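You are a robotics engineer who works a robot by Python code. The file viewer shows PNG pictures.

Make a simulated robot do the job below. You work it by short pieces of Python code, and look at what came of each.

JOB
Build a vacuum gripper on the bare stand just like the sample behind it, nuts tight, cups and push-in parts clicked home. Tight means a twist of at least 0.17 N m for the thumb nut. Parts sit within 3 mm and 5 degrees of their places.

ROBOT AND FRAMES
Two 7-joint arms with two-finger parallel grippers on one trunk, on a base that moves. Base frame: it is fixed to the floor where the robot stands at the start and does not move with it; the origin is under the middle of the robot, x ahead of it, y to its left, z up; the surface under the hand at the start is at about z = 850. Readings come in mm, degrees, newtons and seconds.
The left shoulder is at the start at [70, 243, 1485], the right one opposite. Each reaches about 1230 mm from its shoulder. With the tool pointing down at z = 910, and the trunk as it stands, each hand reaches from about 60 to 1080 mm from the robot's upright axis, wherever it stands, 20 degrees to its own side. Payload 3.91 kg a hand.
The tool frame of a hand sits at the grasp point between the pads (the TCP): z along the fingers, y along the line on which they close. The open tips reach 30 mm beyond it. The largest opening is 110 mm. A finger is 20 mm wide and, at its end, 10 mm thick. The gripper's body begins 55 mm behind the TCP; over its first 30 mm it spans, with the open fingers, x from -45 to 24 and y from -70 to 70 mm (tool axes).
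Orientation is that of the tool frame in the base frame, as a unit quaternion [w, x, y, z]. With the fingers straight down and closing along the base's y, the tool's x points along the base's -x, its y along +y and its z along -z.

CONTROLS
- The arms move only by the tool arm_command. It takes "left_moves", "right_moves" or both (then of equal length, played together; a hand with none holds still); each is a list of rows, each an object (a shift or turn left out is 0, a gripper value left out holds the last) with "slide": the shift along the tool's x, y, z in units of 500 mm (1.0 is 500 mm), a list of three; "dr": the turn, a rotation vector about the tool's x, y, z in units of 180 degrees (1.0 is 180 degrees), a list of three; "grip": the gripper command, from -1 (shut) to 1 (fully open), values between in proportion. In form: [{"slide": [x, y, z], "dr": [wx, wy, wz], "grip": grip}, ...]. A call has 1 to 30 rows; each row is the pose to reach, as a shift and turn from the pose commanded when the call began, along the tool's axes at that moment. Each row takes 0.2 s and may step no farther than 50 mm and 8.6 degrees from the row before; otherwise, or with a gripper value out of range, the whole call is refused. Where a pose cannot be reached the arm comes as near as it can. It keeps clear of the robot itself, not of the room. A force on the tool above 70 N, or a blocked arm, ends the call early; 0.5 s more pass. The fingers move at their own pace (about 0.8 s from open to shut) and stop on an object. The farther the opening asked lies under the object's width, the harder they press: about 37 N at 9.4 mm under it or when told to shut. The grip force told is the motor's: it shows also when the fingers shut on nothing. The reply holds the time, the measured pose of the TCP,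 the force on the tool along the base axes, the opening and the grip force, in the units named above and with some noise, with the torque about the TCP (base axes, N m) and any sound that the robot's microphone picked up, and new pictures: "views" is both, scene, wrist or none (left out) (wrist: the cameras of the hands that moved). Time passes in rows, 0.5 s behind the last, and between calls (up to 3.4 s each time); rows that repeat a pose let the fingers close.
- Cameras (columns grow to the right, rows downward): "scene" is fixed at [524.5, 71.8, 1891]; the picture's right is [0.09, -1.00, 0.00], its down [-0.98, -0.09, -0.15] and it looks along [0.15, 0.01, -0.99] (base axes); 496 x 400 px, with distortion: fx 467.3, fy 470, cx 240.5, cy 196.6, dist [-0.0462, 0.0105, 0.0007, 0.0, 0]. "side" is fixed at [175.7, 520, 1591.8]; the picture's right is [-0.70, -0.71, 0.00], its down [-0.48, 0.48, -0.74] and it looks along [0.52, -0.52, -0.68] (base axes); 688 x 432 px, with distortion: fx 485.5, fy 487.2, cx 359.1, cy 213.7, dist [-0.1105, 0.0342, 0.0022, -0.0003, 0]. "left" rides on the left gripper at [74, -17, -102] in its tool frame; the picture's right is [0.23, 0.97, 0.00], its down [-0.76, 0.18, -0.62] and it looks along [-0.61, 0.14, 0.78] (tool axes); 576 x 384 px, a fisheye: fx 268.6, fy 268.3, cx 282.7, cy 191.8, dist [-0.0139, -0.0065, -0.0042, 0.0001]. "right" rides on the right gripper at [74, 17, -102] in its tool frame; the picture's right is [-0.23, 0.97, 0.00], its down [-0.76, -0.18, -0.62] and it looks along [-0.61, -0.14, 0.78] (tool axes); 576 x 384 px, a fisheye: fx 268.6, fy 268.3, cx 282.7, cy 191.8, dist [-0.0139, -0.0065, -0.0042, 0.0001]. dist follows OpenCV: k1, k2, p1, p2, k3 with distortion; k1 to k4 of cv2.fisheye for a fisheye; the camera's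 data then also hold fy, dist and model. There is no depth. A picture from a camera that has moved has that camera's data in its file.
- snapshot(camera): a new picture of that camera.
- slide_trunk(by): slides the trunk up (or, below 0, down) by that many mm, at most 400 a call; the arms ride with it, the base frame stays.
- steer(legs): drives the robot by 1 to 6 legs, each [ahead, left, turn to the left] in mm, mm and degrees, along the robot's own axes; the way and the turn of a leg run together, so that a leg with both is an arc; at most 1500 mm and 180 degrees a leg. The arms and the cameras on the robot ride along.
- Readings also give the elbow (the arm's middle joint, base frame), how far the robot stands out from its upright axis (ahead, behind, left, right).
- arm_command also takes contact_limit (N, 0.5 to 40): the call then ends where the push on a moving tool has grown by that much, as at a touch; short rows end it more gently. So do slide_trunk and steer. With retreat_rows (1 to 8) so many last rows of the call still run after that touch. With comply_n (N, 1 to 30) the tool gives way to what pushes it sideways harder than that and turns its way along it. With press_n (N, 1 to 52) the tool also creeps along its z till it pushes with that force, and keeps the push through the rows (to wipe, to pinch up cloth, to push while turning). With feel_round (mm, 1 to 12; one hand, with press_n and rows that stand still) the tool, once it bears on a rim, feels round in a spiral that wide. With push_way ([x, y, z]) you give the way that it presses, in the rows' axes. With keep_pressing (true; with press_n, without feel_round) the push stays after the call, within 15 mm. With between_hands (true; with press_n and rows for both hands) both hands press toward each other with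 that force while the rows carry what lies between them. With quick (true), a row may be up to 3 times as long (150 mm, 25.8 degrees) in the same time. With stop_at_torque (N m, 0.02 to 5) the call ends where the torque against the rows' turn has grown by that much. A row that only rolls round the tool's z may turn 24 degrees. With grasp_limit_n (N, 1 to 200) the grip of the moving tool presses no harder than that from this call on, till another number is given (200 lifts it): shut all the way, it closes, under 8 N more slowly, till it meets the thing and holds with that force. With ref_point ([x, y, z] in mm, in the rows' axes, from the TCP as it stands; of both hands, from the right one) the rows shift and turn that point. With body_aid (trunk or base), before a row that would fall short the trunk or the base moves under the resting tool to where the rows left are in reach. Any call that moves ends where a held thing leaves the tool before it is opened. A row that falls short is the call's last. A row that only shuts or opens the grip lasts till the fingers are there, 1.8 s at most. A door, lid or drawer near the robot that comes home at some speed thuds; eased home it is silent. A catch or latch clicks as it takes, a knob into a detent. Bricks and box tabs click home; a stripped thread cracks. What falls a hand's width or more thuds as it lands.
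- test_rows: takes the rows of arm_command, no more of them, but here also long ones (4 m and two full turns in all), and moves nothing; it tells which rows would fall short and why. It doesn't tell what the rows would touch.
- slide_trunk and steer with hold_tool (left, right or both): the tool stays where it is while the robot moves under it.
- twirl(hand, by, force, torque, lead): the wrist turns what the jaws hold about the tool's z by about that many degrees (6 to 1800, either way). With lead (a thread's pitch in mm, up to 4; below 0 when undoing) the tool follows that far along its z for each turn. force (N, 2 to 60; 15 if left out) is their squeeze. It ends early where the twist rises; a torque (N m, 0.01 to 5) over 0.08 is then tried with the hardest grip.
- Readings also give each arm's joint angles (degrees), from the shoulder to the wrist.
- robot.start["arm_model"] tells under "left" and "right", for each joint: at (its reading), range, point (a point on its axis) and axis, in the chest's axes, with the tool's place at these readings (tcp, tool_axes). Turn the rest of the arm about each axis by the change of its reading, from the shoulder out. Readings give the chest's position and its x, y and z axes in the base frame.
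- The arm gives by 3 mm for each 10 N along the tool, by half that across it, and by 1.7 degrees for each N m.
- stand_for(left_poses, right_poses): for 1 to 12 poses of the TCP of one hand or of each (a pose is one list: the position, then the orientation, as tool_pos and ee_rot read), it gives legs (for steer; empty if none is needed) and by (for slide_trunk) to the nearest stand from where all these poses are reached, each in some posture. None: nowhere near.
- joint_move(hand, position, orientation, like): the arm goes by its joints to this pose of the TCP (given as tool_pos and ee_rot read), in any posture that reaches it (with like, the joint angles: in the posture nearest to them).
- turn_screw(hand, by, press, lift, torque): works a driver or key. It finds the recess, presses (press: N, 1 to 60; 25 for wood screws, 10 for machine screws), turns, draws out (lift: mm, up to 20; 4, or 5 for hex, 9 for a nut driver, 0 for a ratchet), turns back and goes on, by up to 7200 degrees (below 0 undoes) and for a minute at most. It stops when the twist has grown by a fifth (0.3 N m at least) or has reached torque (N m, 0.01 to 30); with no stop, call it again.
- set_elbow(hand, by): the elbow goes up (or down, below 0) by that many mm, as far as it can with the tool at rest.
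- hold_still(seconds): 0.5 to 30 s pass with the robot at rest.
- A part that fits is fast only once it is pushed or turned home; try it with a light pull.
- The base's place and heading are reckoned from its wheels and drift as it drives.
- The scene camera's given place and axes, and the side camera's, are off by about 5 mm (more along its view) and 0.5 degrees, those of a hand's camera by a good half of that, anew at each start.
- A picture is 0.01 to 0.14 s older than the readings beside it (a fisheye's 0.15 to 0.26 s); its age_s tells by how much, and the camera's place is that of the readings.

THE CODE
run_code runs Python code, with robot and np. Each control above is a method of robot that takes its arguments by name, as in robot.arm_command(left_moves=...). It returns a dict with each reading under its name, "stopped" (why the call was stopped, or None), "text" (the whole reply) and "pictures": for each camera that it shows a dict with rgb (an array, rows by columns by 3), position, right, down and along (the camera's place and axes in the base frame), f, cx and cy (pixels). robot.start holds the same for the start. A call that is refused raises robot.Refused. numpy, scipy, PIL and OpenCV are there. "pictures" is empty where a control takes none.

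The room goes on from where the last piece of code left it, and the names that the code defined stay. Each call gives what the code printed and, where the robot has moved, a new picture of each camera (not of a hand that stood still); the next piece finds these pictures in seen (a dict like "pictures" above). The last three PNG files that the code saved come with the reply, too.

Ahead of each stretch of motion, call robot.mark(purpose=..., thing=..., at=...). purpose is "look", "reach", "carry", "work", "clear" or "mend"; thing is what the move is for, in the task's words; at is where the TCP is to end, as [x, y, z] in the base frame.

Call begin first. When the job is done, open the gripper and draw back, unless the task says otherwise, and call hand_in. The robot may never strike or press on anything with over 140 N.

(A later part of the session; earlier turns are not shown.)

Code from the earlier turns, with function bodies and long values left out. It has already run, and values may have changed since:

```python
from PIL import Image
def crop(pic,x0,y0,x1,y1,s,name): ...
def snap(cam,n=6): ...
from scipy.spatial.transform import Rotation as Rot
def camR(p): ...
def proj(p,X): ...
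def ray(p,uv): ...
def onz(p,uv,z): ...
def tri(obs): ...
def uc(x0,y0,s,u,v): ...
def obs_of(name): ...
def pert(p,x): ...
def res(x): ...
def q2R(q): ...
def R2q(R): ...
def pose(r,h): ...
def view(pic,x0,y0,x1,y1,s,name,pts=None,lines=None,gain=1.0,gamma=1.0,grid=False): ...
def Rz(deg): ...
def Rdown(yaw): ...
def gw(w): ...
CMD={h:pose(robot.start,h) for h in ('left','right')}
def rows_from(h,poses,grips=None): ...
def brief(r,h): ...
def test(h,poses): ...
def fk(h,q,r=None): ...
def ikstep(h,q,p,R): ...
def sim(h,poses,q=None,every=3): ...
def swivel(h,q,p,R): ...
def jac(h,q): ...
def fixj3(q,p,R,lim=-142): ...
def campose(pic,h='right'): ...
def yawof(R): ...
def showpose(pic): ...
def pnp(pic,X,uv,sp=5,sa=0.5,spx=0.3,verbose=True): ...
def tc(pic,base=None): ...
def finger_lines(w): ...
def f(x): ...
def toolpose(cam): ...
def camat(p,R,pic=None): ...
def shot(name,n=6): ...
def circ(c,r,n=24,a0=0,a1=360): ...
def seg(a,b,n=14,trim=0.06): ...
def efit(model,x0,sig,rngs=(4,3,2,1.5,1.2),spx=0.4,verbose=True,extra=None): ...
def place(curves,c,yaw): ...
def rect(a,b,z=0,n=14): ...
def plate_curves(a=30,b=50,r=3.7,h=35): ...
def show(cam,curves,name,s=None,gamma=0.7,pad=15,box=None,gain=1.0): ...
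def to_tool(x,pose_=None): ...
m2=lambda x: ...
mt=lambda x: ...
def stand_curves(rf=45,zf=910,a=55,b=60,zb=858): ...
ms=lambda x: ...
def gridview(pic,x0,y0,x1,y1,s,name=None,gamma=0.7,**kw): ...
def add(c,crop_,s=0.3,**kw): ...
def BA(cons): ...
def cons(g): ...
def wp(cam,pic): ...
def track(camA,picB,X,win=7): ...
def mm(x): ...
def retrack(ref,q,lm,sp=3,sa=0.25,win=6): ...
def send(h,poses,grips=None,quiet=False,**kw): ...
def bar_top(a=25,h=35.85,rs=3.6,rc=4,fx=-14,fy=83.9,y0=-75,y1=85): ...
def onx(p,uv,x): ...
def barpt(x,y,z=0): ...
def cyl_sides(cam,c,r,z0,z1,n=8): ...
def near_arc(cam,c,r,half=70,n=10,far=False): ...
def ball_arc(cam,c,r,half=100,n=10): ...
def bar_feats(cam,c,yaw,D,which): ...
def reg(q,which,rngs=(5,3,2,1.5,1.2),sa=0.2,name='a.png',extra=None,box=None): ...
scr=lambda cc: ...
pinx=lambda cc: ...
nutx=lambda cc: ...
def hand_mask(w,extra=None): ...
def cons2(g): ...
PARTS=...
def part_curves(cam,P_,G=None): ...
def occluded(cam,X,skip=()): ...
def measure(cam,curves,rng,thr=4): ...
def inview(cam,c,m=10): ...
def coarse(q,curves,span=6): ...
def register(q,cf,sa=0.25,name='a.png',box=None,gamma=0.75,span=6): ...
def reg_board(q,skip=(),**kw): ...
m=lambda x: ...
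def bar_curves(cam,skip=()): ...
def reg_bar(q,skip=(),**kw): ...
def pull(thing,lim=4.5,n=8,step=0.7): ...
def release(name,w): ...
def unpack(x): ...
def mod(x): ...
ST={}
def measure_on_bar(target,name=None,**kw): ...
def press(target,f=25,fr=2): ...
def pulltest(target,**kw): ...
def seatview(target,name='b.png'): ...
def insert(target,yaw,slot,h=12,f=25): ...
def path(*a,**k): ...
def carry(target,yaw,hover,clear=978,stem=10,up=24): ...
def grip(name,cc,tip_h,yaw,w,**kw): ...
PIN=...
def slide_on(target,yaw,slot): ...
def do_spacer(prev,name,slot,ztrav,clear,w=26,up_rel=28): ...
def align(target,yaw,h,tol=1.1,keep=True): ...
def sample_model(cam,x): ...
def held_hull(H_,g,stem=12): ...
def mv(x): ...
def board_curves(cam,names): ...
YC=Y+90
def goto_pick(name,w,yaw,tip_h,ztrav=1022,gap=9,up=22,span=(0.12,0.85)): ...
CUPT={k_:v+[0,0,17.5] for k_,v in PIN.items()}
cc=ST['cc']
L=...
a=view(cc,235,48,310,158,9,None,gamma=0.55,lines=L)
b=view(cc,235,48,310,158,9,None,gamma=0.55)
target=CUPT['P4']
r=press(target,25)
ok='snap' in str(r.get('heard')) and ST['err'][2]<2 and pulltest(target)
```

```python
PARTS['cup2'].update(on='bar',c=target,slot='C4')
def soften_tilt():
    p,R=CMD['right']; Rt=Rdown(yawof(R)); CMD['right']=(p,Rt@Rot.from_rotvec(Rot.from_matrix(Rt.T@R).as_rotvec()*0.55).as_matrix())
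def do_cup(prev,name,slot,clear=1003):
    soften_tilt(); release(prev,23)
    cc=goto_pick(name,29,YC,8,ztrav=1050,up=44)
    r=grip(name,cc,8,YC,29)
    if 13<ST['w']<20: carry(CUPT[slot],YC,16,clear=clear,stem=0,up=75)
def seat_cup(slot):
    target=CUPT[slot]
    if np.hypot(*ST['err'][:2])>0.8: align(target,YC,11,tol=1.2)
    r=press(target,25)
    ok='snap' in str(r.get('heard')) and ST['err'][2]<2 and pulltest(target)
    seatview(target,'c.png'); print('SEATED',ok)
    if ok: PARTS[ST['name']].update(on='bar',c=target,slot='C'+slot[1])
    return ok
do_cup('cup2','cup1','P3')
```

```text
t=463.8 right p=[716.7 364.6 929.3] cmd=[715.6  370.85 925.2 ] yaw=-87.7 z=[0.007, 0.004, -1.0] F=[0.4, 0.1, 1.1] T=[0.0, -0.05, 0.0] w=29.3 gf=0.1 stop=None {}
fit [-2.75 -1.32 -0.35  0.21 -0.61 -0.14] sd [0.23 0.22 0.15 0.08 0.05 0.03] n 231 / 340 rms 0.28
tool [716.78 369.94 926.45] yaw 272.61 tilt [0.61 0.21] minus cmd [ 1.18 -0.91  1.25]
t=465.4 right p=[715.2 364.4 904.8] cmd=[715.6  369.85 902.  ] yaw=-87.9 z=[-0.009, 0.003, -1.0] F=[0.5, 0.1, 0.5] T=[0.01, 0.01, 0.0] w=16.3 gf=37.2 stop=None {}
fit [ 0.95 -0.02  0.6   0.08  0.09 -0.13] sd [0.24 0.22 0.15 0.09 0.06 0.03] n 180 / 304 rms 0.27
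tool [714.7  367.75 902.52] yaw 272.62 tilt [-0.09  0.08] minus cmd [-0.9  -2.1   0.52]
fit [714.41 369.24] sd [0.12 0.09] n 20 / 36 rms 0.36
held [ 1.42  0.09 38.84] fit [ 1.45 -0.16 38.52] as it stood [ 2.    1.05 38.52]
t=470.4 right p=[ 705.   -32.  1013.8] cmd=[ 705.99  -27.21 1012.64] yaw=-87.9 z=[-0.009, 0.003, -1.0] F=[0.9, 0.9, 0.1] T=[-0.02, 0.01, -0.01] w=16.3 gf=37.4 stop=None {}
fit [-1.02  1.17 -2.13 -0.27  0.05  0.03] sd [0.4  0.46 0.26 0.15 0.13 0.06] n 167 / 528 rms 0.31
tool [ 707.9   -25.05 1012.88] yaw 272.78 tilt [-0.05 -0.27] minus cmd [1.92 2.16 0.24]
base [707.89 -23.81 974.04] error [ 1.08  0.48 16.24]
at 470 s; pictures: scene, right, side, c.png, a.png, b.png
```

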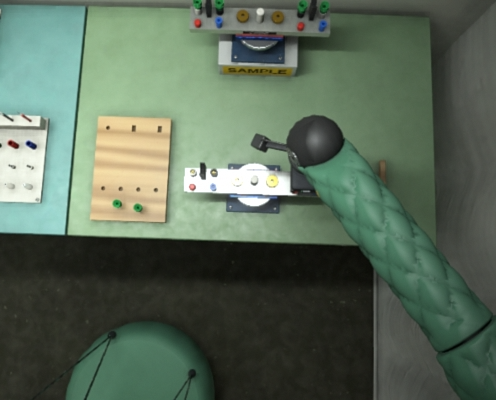

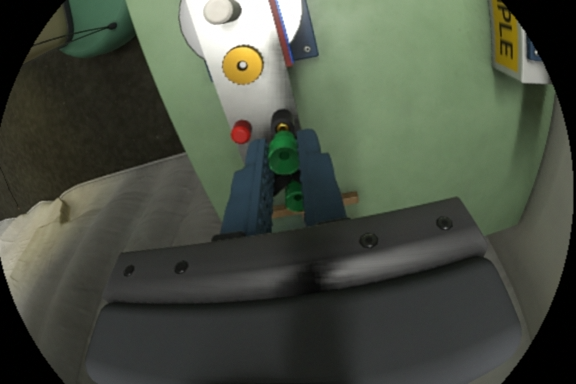

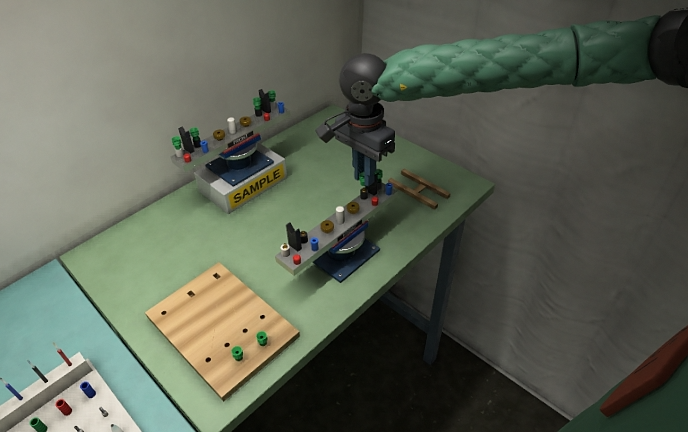

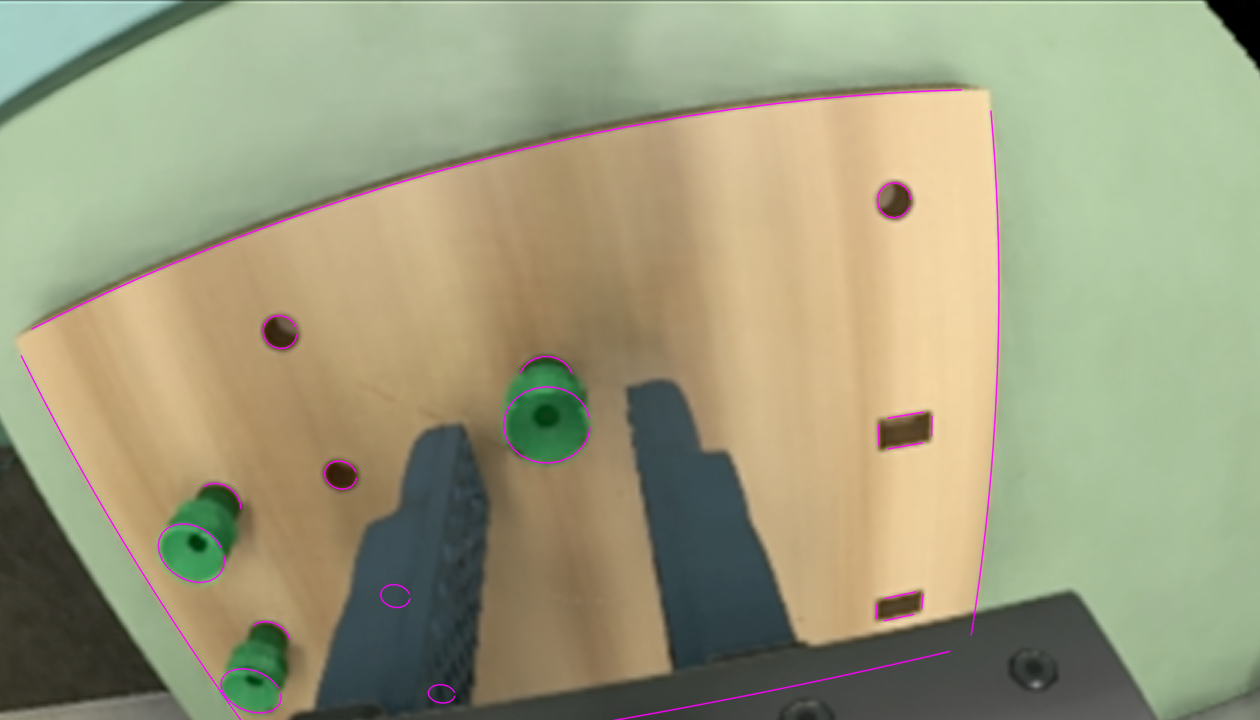

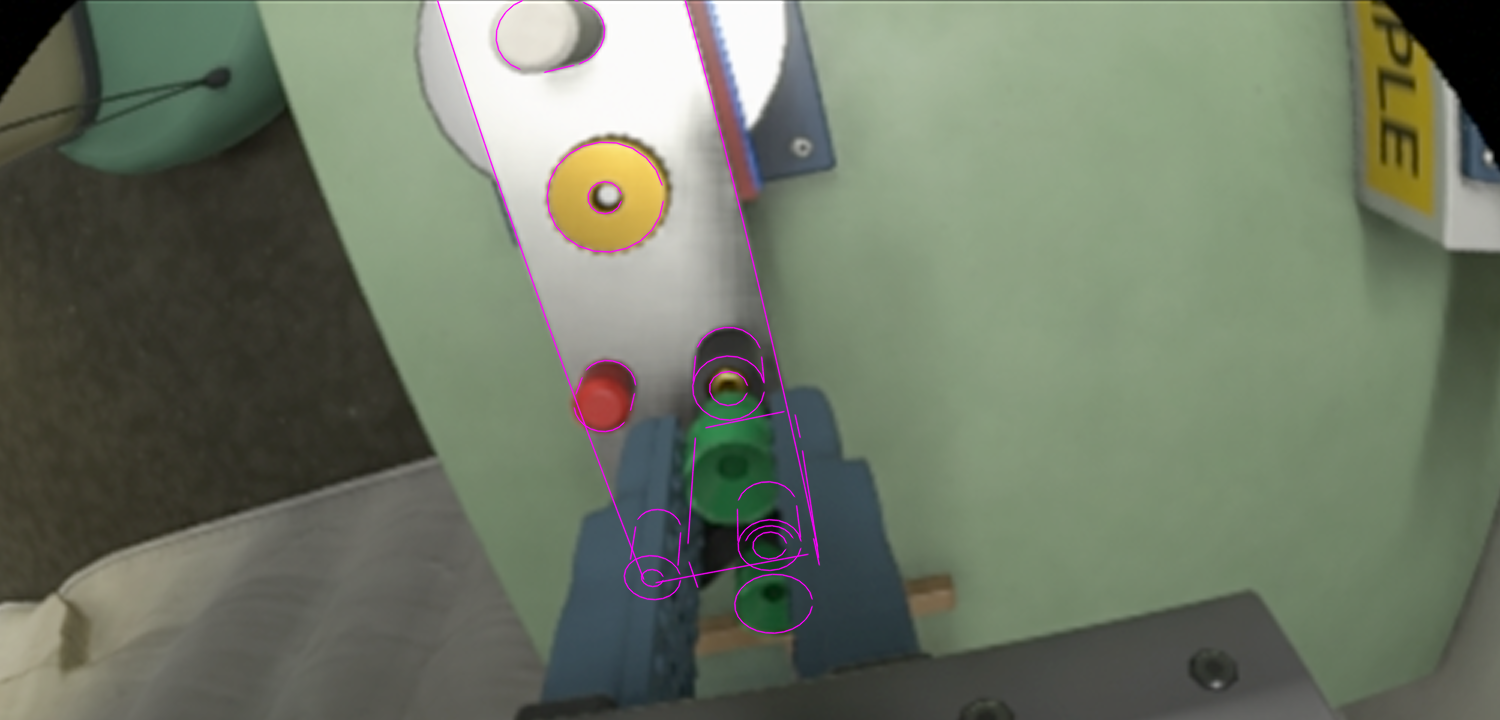

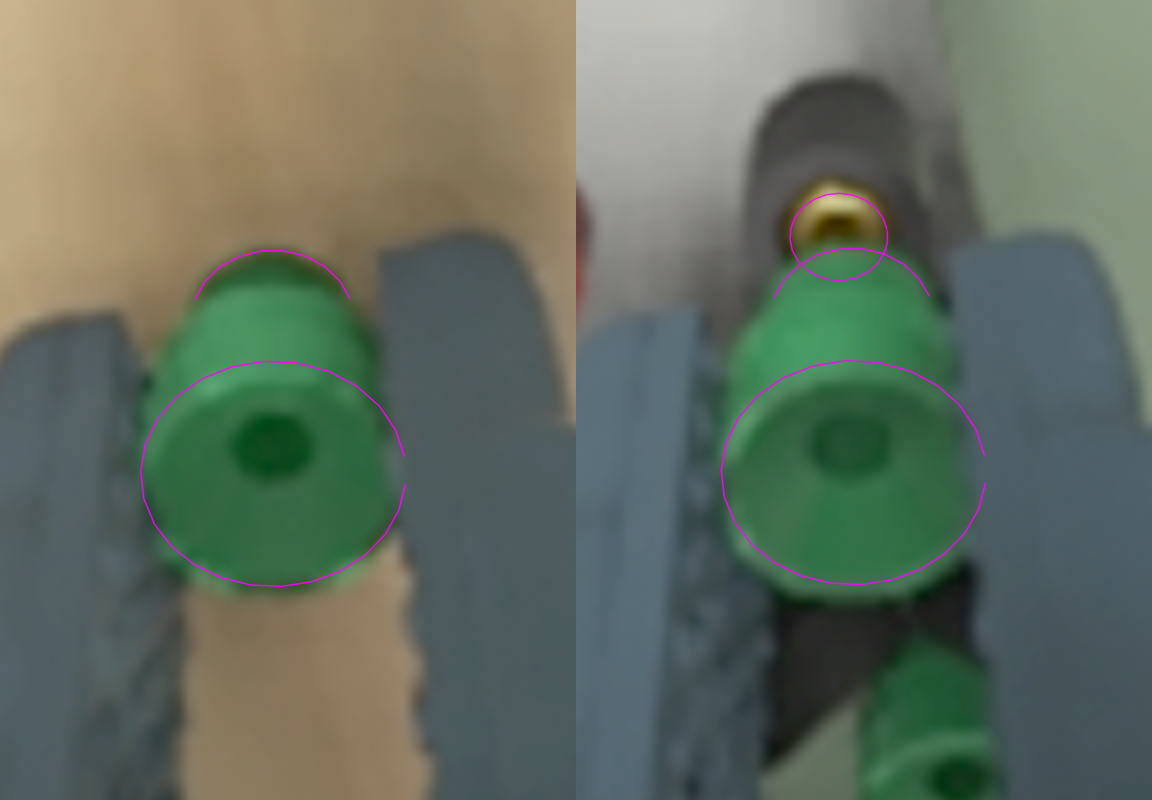

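```python
ok=seat_cup('P3'); print(ok)
```

```text
t=471.1 right p=[ 702.3  -33.  1009.1] cmd=[ 706.82  -25.53 1007.64] yaw=-87.9 z=[-0.009, 0.003, -1.0] F=[0.4, 0.8, 0.5] T=[0.01, 0.01, 0.0] w=16.3 gf=36.8 stop=None {}
fit [ 0.51  1.31 -1.8  -0.25  0.37 -0.03] sd [0.43 0.44 0.27 0.15 0.14 0.06] n 153 / 528 rms 0.30
tool [ 706.62  -26.17 1008.26] yaw 272.75 tilt [-0.42 -0.53] minus cmd [-0.2  -0.64  0.62]
base [706.36 -25.1  969.41] error [-0.45 -0.81 11.61]
t=474.1 right p=[702.4 -32.6 997.6] cmd=[706.62 -26.17 996.  ] yaw=-87.2 z=[-0.007, 0.013, -1.0] F=[-3.7, 1.8, 5.5] T=[0.03, -0.06, -0.02] w=16.3 gf=37.2 stop=stopped in row 2 (right hand): it sank and bears again, or is held from two sides; the commanded pose is now the measured one {'heard': 'snap'}
   | the right tool went since the first touch: [0.0, 0.3, -1.0]
   | heard: snap
fit [-0.38  0.25 -2.02 -0.01  0.31  0.54] sd [0.39 0.39 0.26 0.14 0.14 0.07] n 123 / 528 rms 0.29
tool [707.64 -24.81 996.07] yaw 273.30 tilt [-0.73 -0.54] minus cmd [1.02 1.36 0.07]
base [707.16 -23.75 957.22] error [ 0.35  0.54 -0.58]
t=475.6 right p=[702.4 -32.6 997.6] cmd=[707.64 -24.81 996.07] yaw=-87.2 z=[-0.007, 0.013, -1.0] F=[-1.3, 2.1, 0.0] T=[0.01, -0.01, 0.0] w=16.3 gf=37.0 stop=stopped in row 5 (right hand): the force on the tool changed by as much as was asked; the commanded pose now lies on the row's line, as far along as the tool got {}
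stopped in row 5 (right hand): the force on the tool changed by as much as was asked; the commanded pose now lies on the row's line, as far along as the tool got
fit [-0.19 -0.54 -2.03  0.04  0.17  0.08] sd [0.4  0.38 0.26 0.14 0.14 0.07] n 123 / 528 rms 0.30
tool [707.75 -24.81 996.03] yaw 273.39 tilt [-0.9 -0.5] minus cmd [ 0.11  0.   -0.04]
base [707.15 -23.72 957.18] error [ 0.34  0.56 -0.62]
HOLDS
SEATED True
True
at 476 s; pictures: scene, right, side, c.png
```

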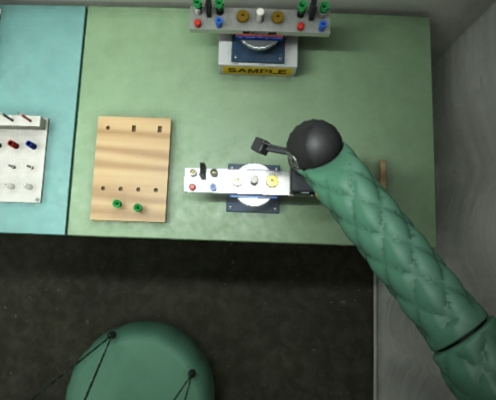

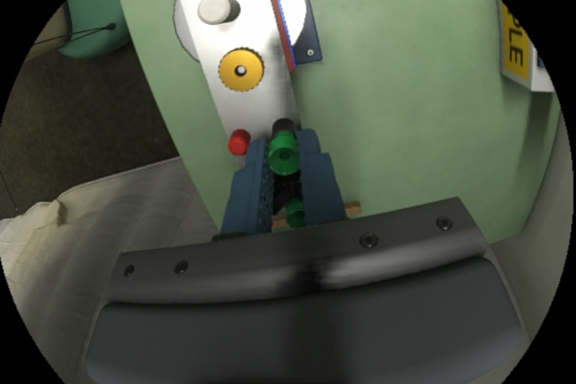

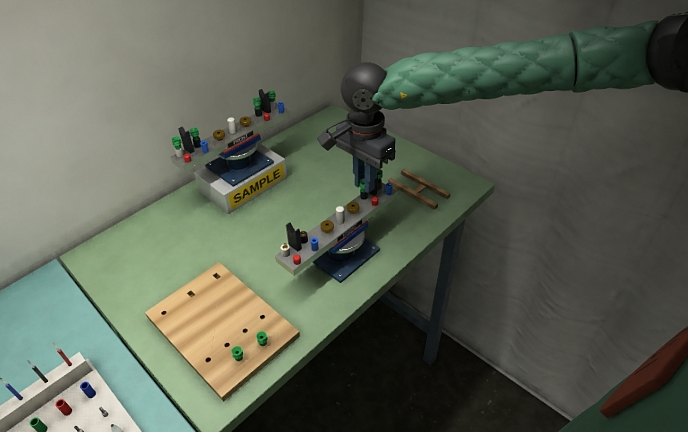

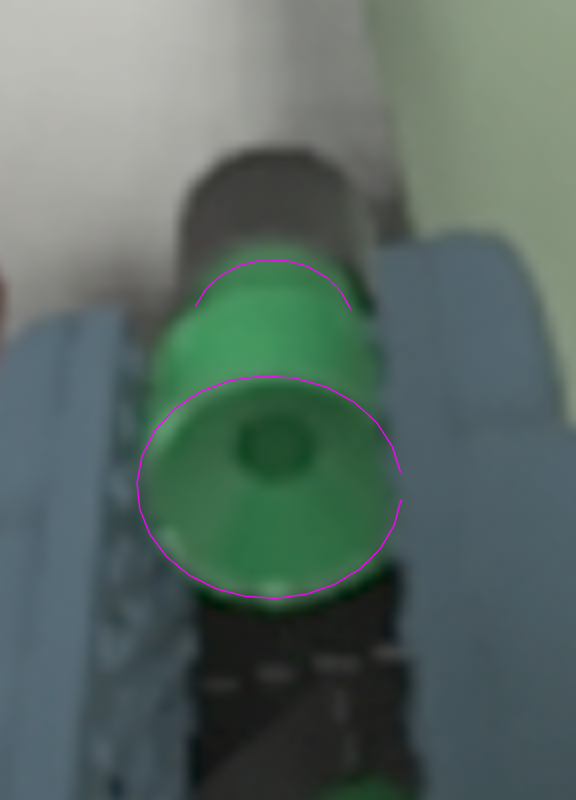

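```python
r=do_cup('cup1','cup4','P2'); print(r)
```

```text
t=479.9 right p=[622.2 303.1 931.6] cmd=[620.72 308.96 925.2 ] yaw=-88.1 z=[0.003, 0.014, -1.0] F=[0.0, -0.3, -0.4] T=[0.01, 0.02, 0.0] w=29.1 gf=0.1 stop=None {}
fit [-2.41 -2.32  1.65  0.7  -0.63  0.03] sd [0.22 0.25 0.21 0.09 0.06 0.04] n 171 / 288 rms 0.29
tool [621.76 305.68 927.8 ] yaw 272.78 tilt [0.63 0.7 ] minus cmd [ 1.04 -3.28  2.61]
t=481.8 right p=[619.6 304.3 905.4] cmd=[620.72 307.96 902.  ] yaw=-87.7 z=[-0.011, 0.003, -1.0] F=[0.5, 0.5, 0.6] T=[0.01, 0.02, -0.03] w=16.3 gf=37.2 stop=None {}
fit [ 0.36  0.46  0.14 -0.21  0.18 -0.08] sd [0.17 0.18 0.2  0.08 0.05 0.04] n 153 / 252 rms 0.30
tool [620.66 308.05 902.46] yaw 272.67 tilt [-0.18 -0.21] minus cmd [-0.06  0.09  0.46]
fit [620.82 307.54] sd [0.14 0.1 ] n 20 / 36 rms 0.38
held [-0.45  0.3  38.77] fit [-0.38  0.26 38.46] as it stood [ 0.05  0.18 38.46]
t=484.6 right p=[ 696.7  137.9 1014.9] cmd=[ 697.64  142.17 1012.57] yaw=-87.7 z=[-0.003, 0.006, -1.0] F=[-0.3, 0.5, 0.1] T=[0.01, -0.02, -0.01] w=16.3 gf=37.0 stop=None {}
fit [ 1.07  1.16  1.06 -0.14  0.11 -0.59] sd [0.32 0.34 0.26 0.11 0.11 0.06] n 235 / 586 rms 0.33
tool [ 698.48  142.47 1015.83] yaw 272.16 tilt [-0.11 -0.14] minus cmd [0.84 0.3  3.26]
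base [698.73 141.94 977.06] error [-0.04 -1.3  19.26]
None
at 485 s; pictures: scene, right, side, c.png, a.png, b.png
```

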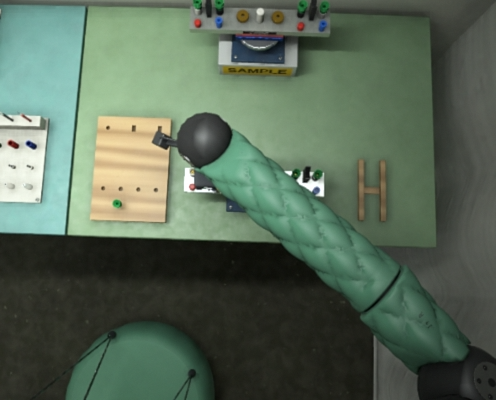

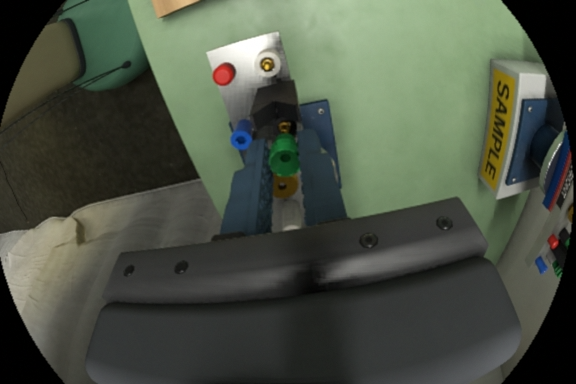

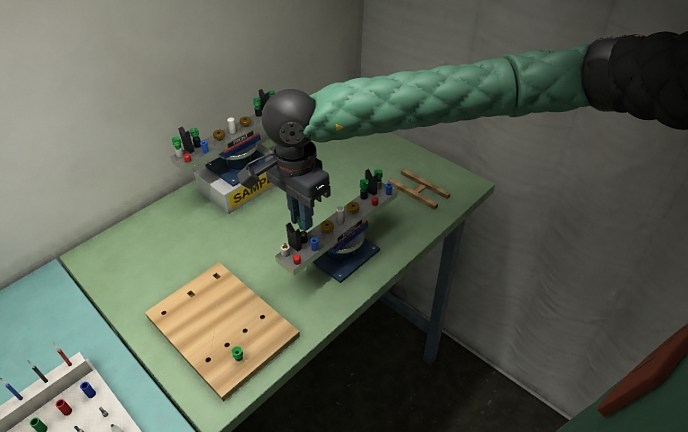

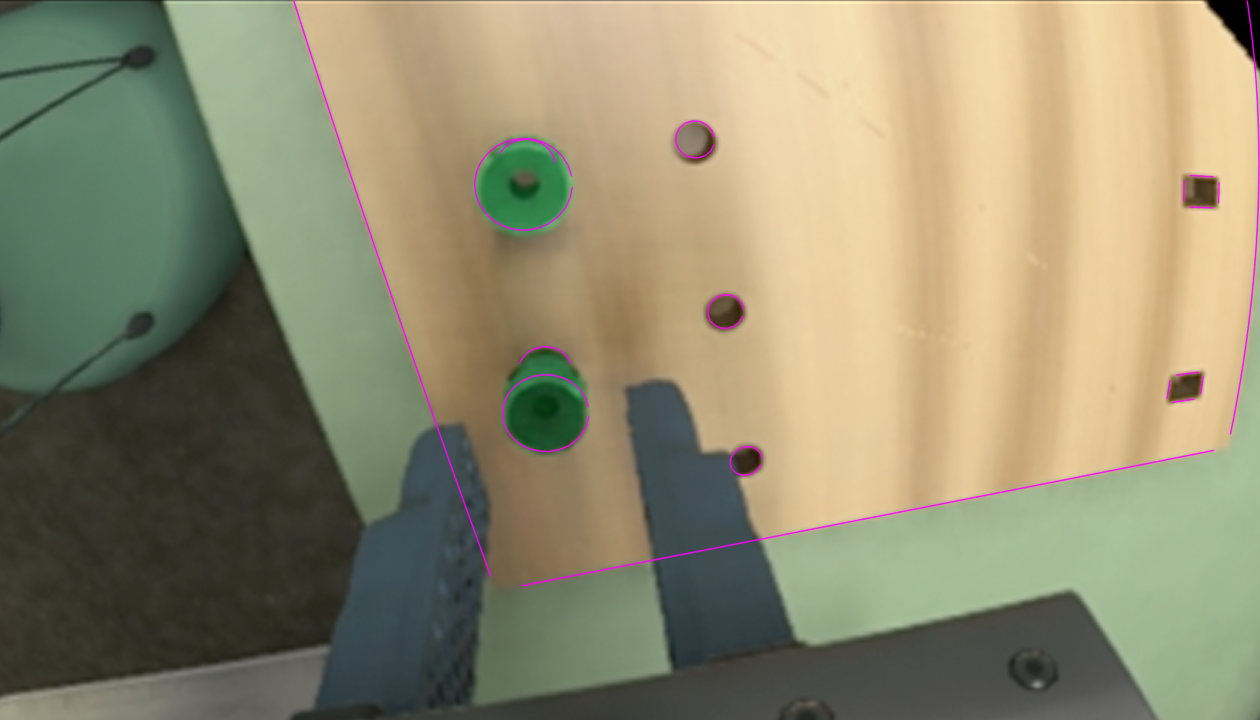

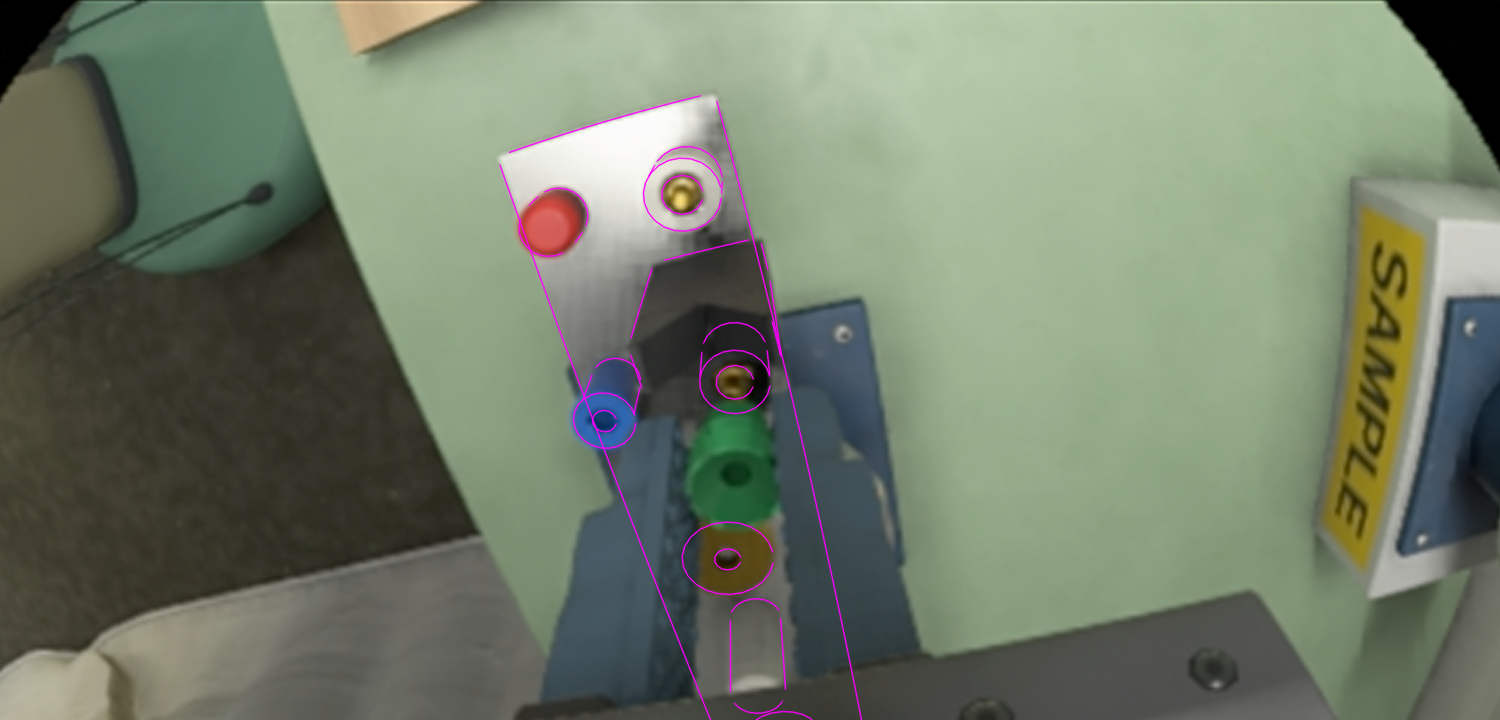

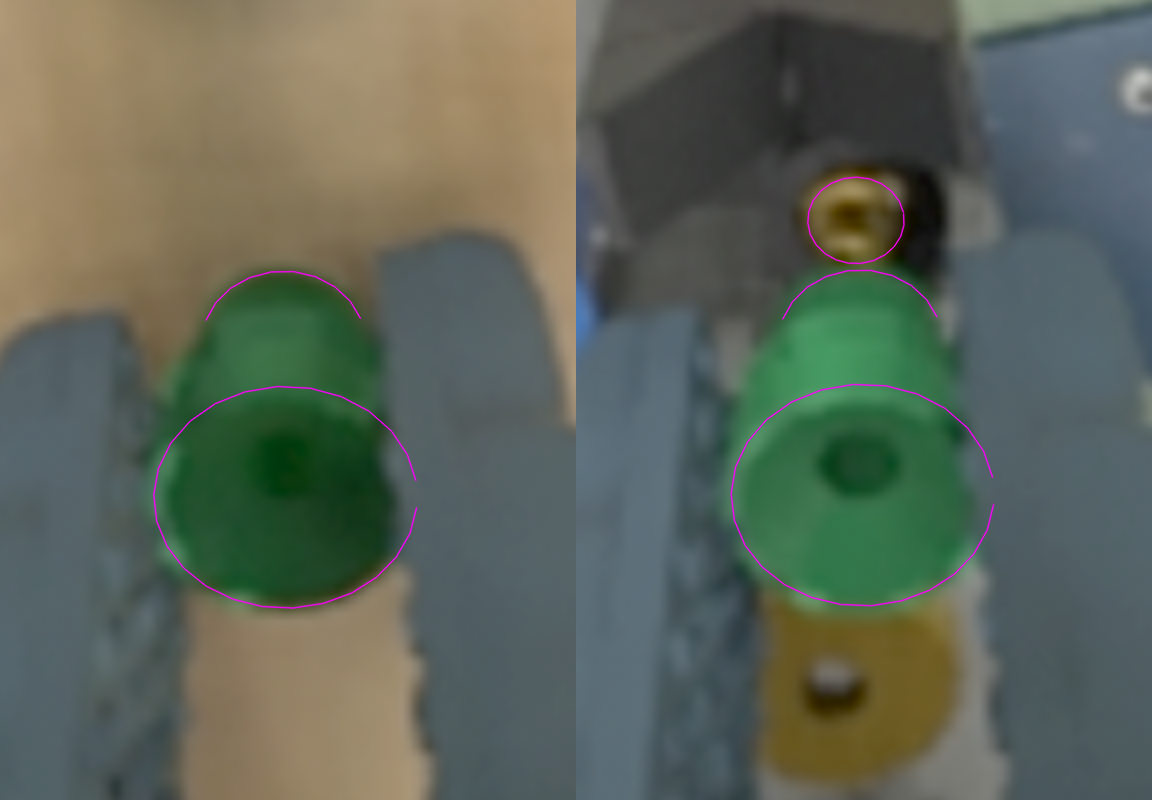

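```python
ok=seat_cup('P2'); print(ok)
```

```text
t=485.2 right p=[ 697.3  139.  1006.9] cmd=[ 698.52  143.77 1007.57] yaw=-87.7 z=[-0.003, 0.006, -1.0] F=[-0.2, 0.3, 0.0] T=[-0.02, 0.02, -0.01] w=16.3 gf=36.7 stop=None {}
fit [ 0.25  0.91  0.65 -0.09  0.07 -0.07] sd [0.34 0.33 0.28 0.12 0.12 0.07] n 212 / 528 rms 0.35
tool [ 698.54  143.78 1006.36] yaw 272.09 tilt [-0.18 -0.23] minus cmd [ 0.02  0.01 -1.22]
base [698.73 143.19 967.59] error [-0.03 -0.05  9.79]
t=487.4 right p=[695.8 137.6 998.7] cmd=[698.54 143.78 997.1 ] yaw=-87.7 z=[-0.007, 0.001, -1.0] F=[-2.8, -0.3, 2.8] T=[-0.01, -0.03, 0.01] w=16.3 gf=36.8 stop=stopped in row 2 (right hand): it sank and bears again, or is held from two sides; the commanded pose is now the measured one {'heard': 'snap'}
   | the right tool went since the first touch: [0.6, 0.1, -0.8]
   | heard: snap
fit [-0.35  0.86 -2.29 -0.36  0.22  0.49] sd [0.34 0.3  0.27 0.12 0.13 0.07] n 207 / 528 rms 0.35
tool [698.93 144.37 997.33] yaw 272.58 tilt [-0.4  -0.59] minus cmd [0.39 0.59 0.23]
base [698.98 143.53 958.57] error [0.22 0.3  0.77]
t=488.8 right p=[695.8 137.6 998.7] cmd=[698.93 144.37 997.33] yaw=-87.7 z=[-0.007, -0.002, -1.0] F=[-1.5, 0.4, -0.3] T=[0.02, -0.02, 0.05] w=16.3 gf=37.2 stop=stopped in row 4 (right hand): the force on the tool changed by as much as was asked; the commanded pose now lies on the row's line, as far along as the tool got {}
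stopped in row 4 (right hand): the force on the tool changed by as much as was asked; the commanded pose now lies on the row's line, as far along as the tool got
fit [-0.2  -0.04 -2.35 -0.19  0.11 -0.02] sd [0.33 0.3  0.27 0.11 0.12 0.07] n 203 / 528 rms 0.34
tool [699.   144.49 997.26] yaw 272.56 tilt [-0.51 -0.77] minus cmd [ 0.07  0.13 -0.07]
base [698.97 143.53 958.5 ] error [0.21 0.3  0.7 ]
HOLDS
SEATED True
True
at 489 s; pictures: scene, right, side, c.png
```

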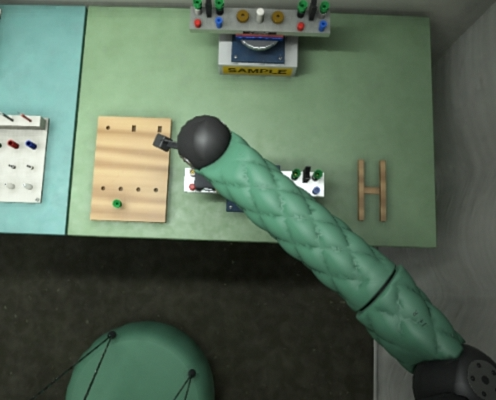

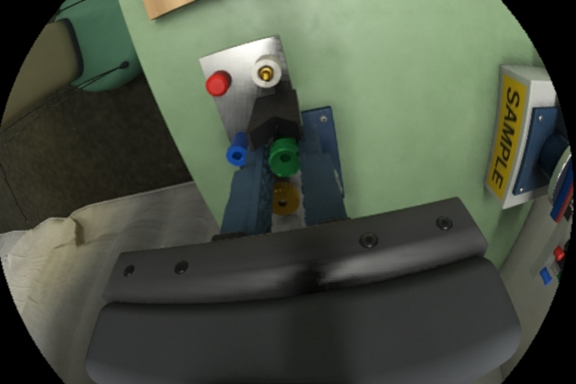

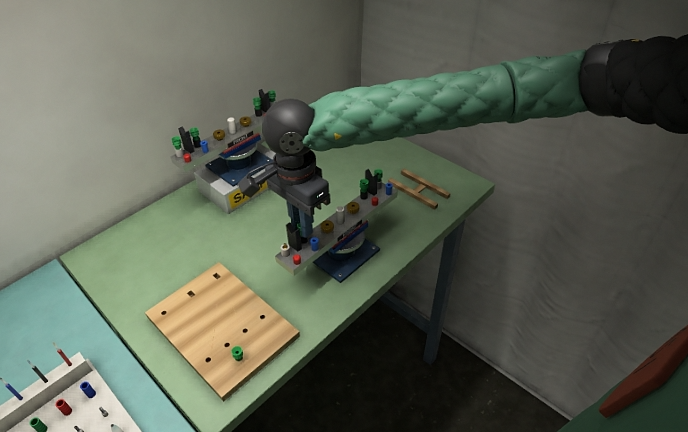

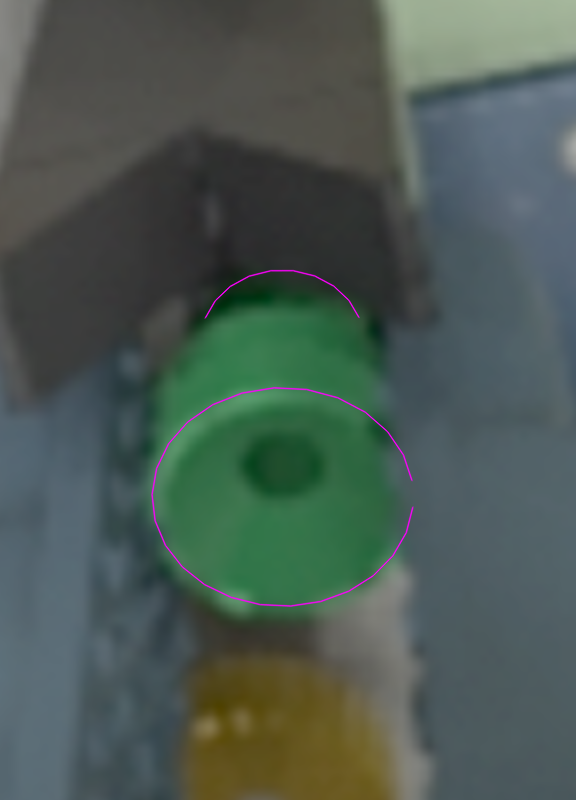

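```python
r=do_cup('cup4','cup3','P1'); print(r)
```

```text
t=492.3 right p=[624.9 350.9 929.5] cmd=[625.57 356.15 925.2 ] yaw=-87.7 z=[0.004, 0.004, -1.0] F=[-0.1, -0.7, -0.1] T=[-0.03, 0.04, 0.03] w=29.8 gf=0.1 stop=None {}
fit [ 0.13  0.01  1.41 -0.01  0.   -0.21] sd [0.26 0.24 0.19 0.08 0.07 0.03] n 181 / 268 rms 0.26
tool [625.42 354.68 928.62] yaw 272.54 tilt [-0.   -0.01] minus cmd [-0.15 -1.47  3.42]
t=494.2 right p=[625.3 351.8 902.8] cmd=[625.57 355.15 902.  ] yaw=-87.4 z=[-0.004, 0.01, -1.0] F=[0.6, -0.9, 0.8] T=[0.01, 0.0, -0.01] w=16.5 gf=36.7 stop=None {}
fit [-0.78 -1.05  0.28  0.45 -0.24  0.32] sd [0.22 0.19 0.18 0.07 0.07 0.03] n 149 / 232 rms 0.26
tool [625.65 354.1  899.64] yaw 273.07 tilt [0.24 0.45] minus cmd [ 0.08 -1.05 -2.36]
fit [625.58 355.36] sd [0.12 0.09] n 19 / 36 rms 0.27
held [ 0.72  0.09 35.97] fit [ 1.   -0.17 35.65] as it stood [ 0.78 -0.19 35.65]
t=497.0 right p=[ 694.5  182.  1012.6] cmd=[ 695.8   184.99 1009.77] yaw=-87.9 z=[-0.004, 0.004, -1.0] F=[-0.6, 0.2, 0.2] T=[0.0, -0.02, -0.01] w=16.5 gf=37.1 stop=None {}
fit [ 0.78  0.28 -0.43  0.14  0.48 -0.04] sd [0.78 0.67 0.47 0.22 0.2  0.19] n 88 / 528 rms 0.36
tool [ 697.14  187.05 1011.26] yaw 272.71 tilt [-0.48  0.15] minus cmd [1.34 2.06 1.49]
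base [696.89 187.86 975.3 ] error [ 0.24  0.65 17.5 ]
None
at 497 s; pictures: scene, right, side, c.png, a.png, b.png
```

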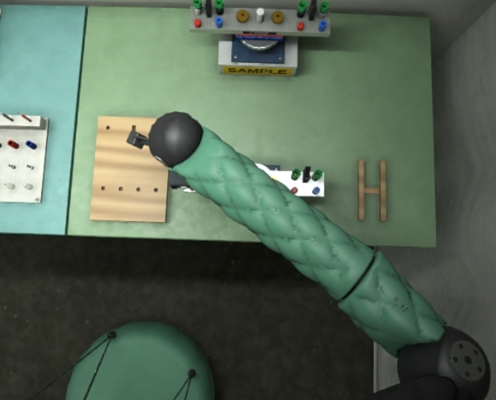

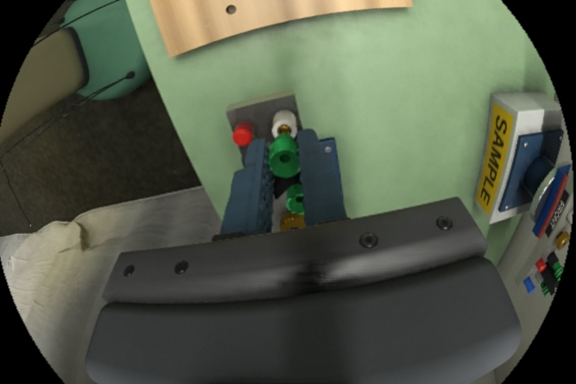

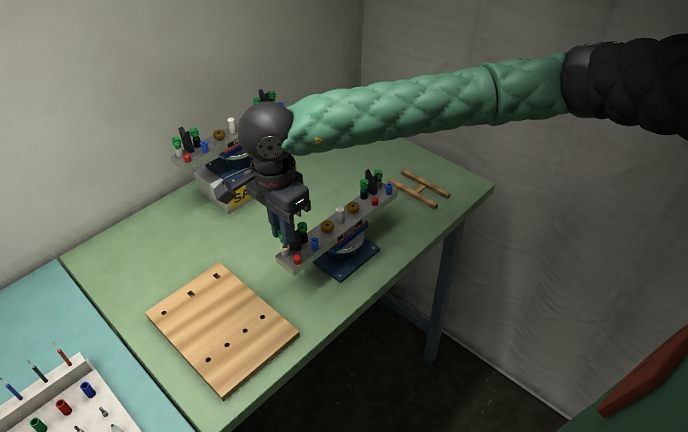

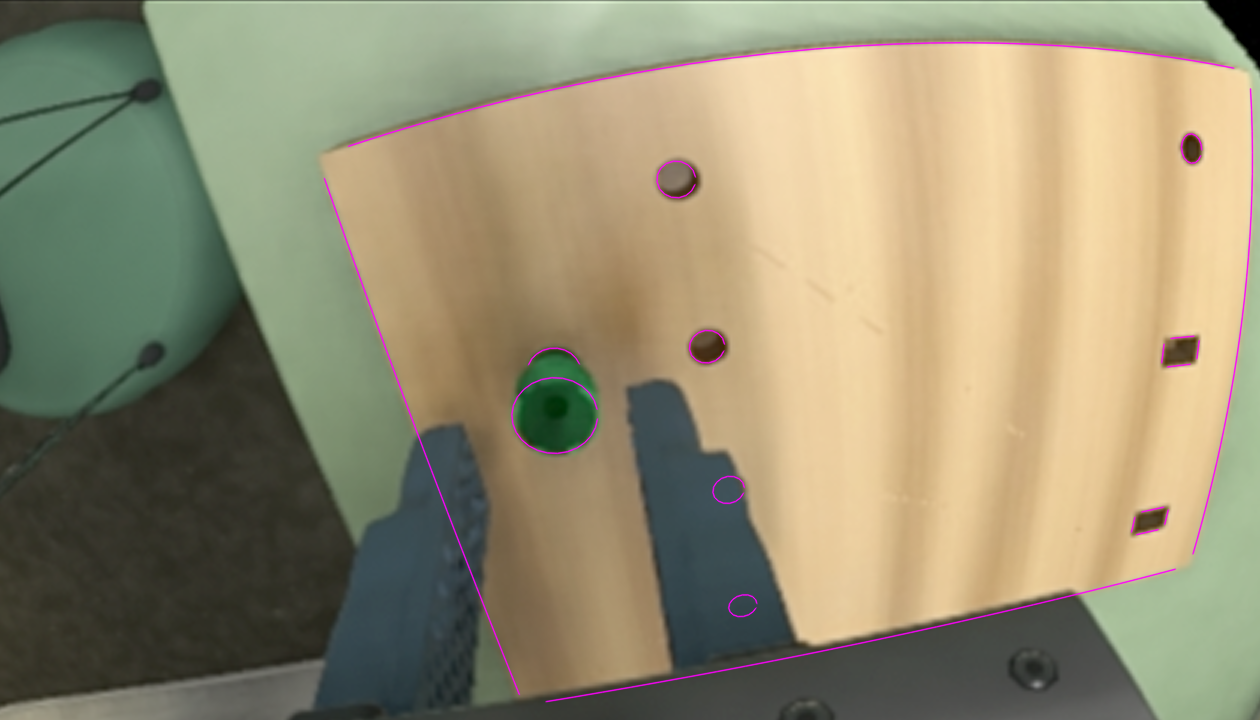

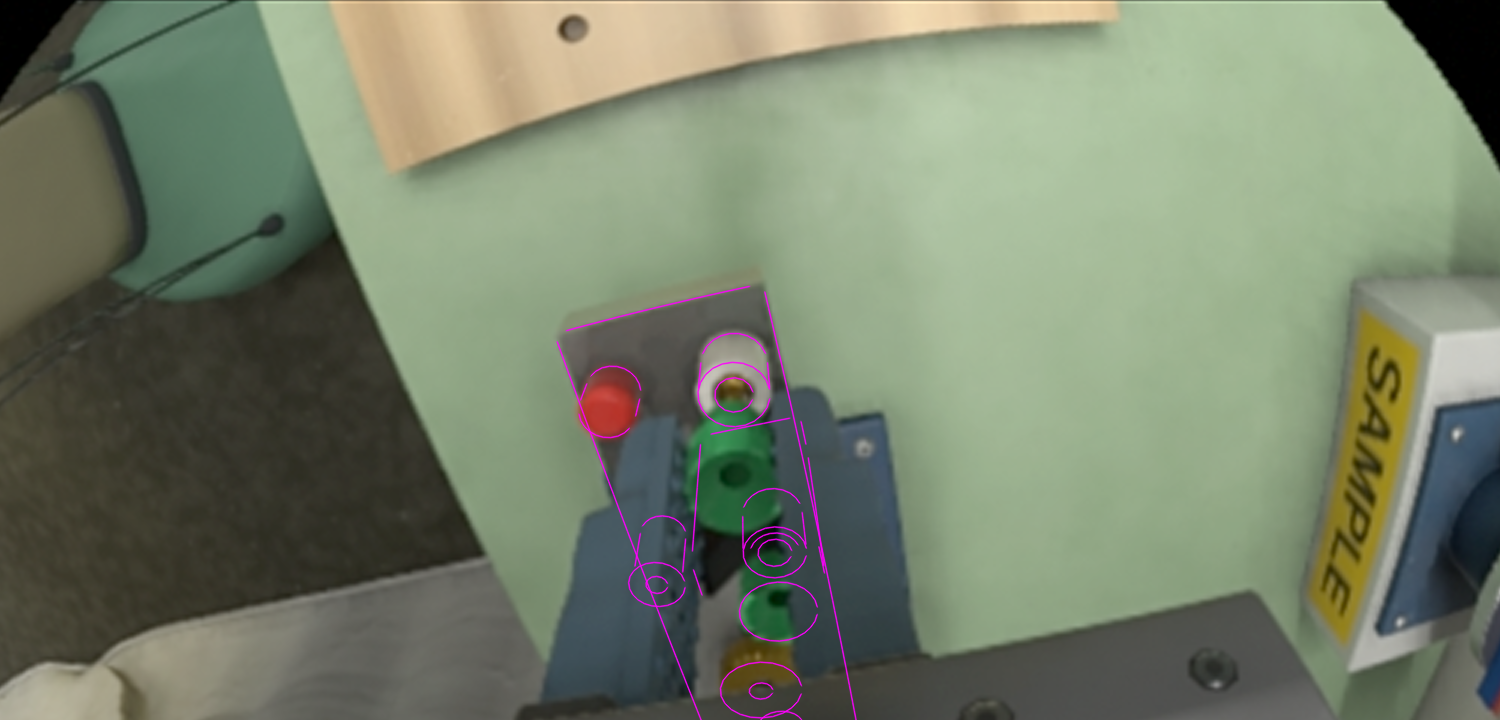

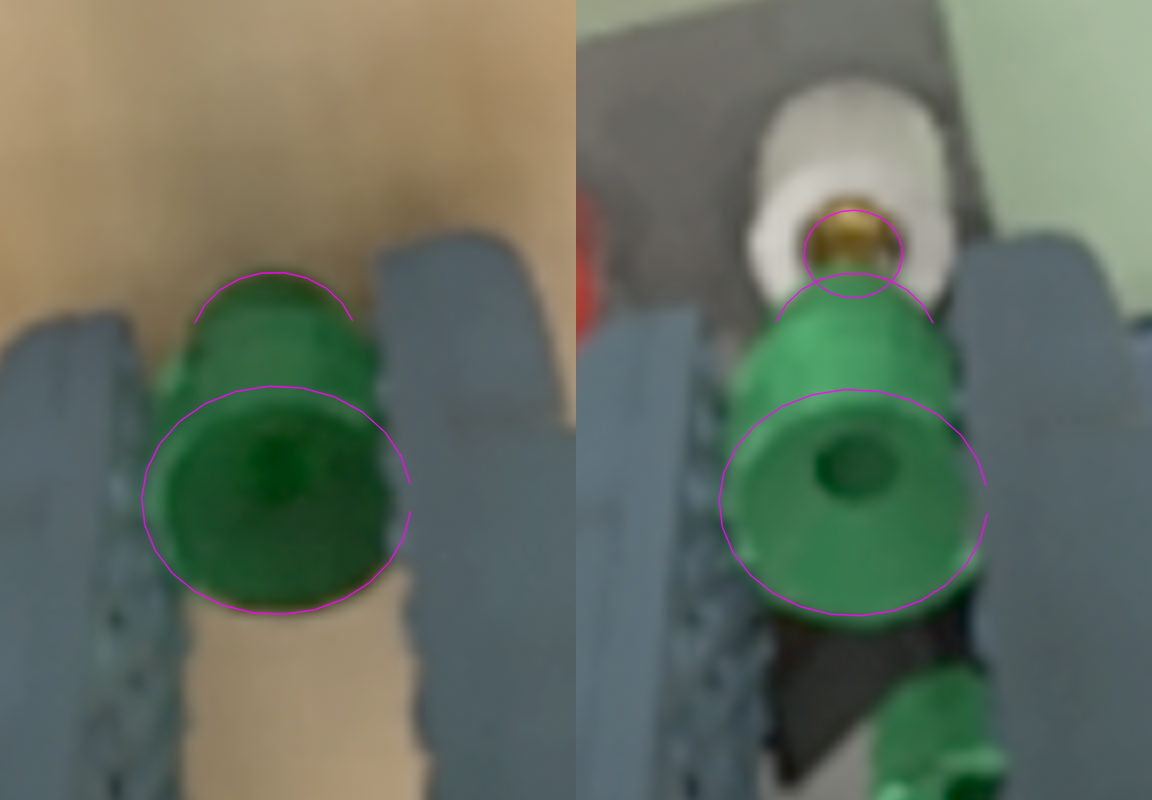

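```python
ok=seat_cup('P1'); print(ok)
```

```text
t=500.0 right p=[693.7 182.2 998. ] cmd=[697.14 187.05 996.4 ] yaw=-87.9 z=[-0.001, -0.004, -1.0] F=[-3.4, 1.5, 3.7] T=[0.01, 0.02, -0.02] w=16.5 gf=36.7 stop=stopped in row 2 (right hand): it sank and bears again, or is held from two sides; the commanded pose is now the measured one {'heard': 'snap'}
   | the right tool went since the first touch: [-0.2, -0.4, -0.8]
   | heard: snap
fit [ 0.15 -1.85 -4.15 -0.08  0.02 -0.51] sd [0.75 0.68 0.57 0.24 0.22 0.21] n 57 / 528 rms 0.34
tool [697.09 186.42 994.36] yaw 272.20 tilt [-0.5   0.07] minus cmd [-0.05 -0.63 -2.04]
base [696.84 187.18 958.4 ] error [ 0.19 -0.03  0.6 ]
t=501.4 right p=[693.7 182.2 998.1] cmd=[697.09 186.42 996.5 ] yaw=-87.9 z=[0.0, 0.0, -1.0] F=[-2.1, 0.7, 0.5] T=[-0.02, -0.04, 0.02] w=16.5 gf=36.8 stop=stopped in row 4 (right hand): the force on the tool changed by as much as was asked; the commanded pose now lies on the row's line, as far along as the tool got {}
stopped in row 4 (right hand): the force on the tool changed by as much as was asked; the commanded pose now lies on the row's line, as far along as the tool got
fit [-0.47 -1.25 -4.55 -0.07 -0.   -0.13] sd [0.75 0.68 0.56 0.24 0.22 0.21] n 57 / 528 rms 0.34
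tool [696.96 186.33 994.04] yaw 272.07 tilt [-0.49 -0.  ] minus cmd [-0.13 -0.09 -2.45]
base [696.71 187.04 958.08] error [ 0.06 -0.16  0.28]
HOLDS
SEATED True
True
at 501 s; pictures: scene, right, side, c.png
```

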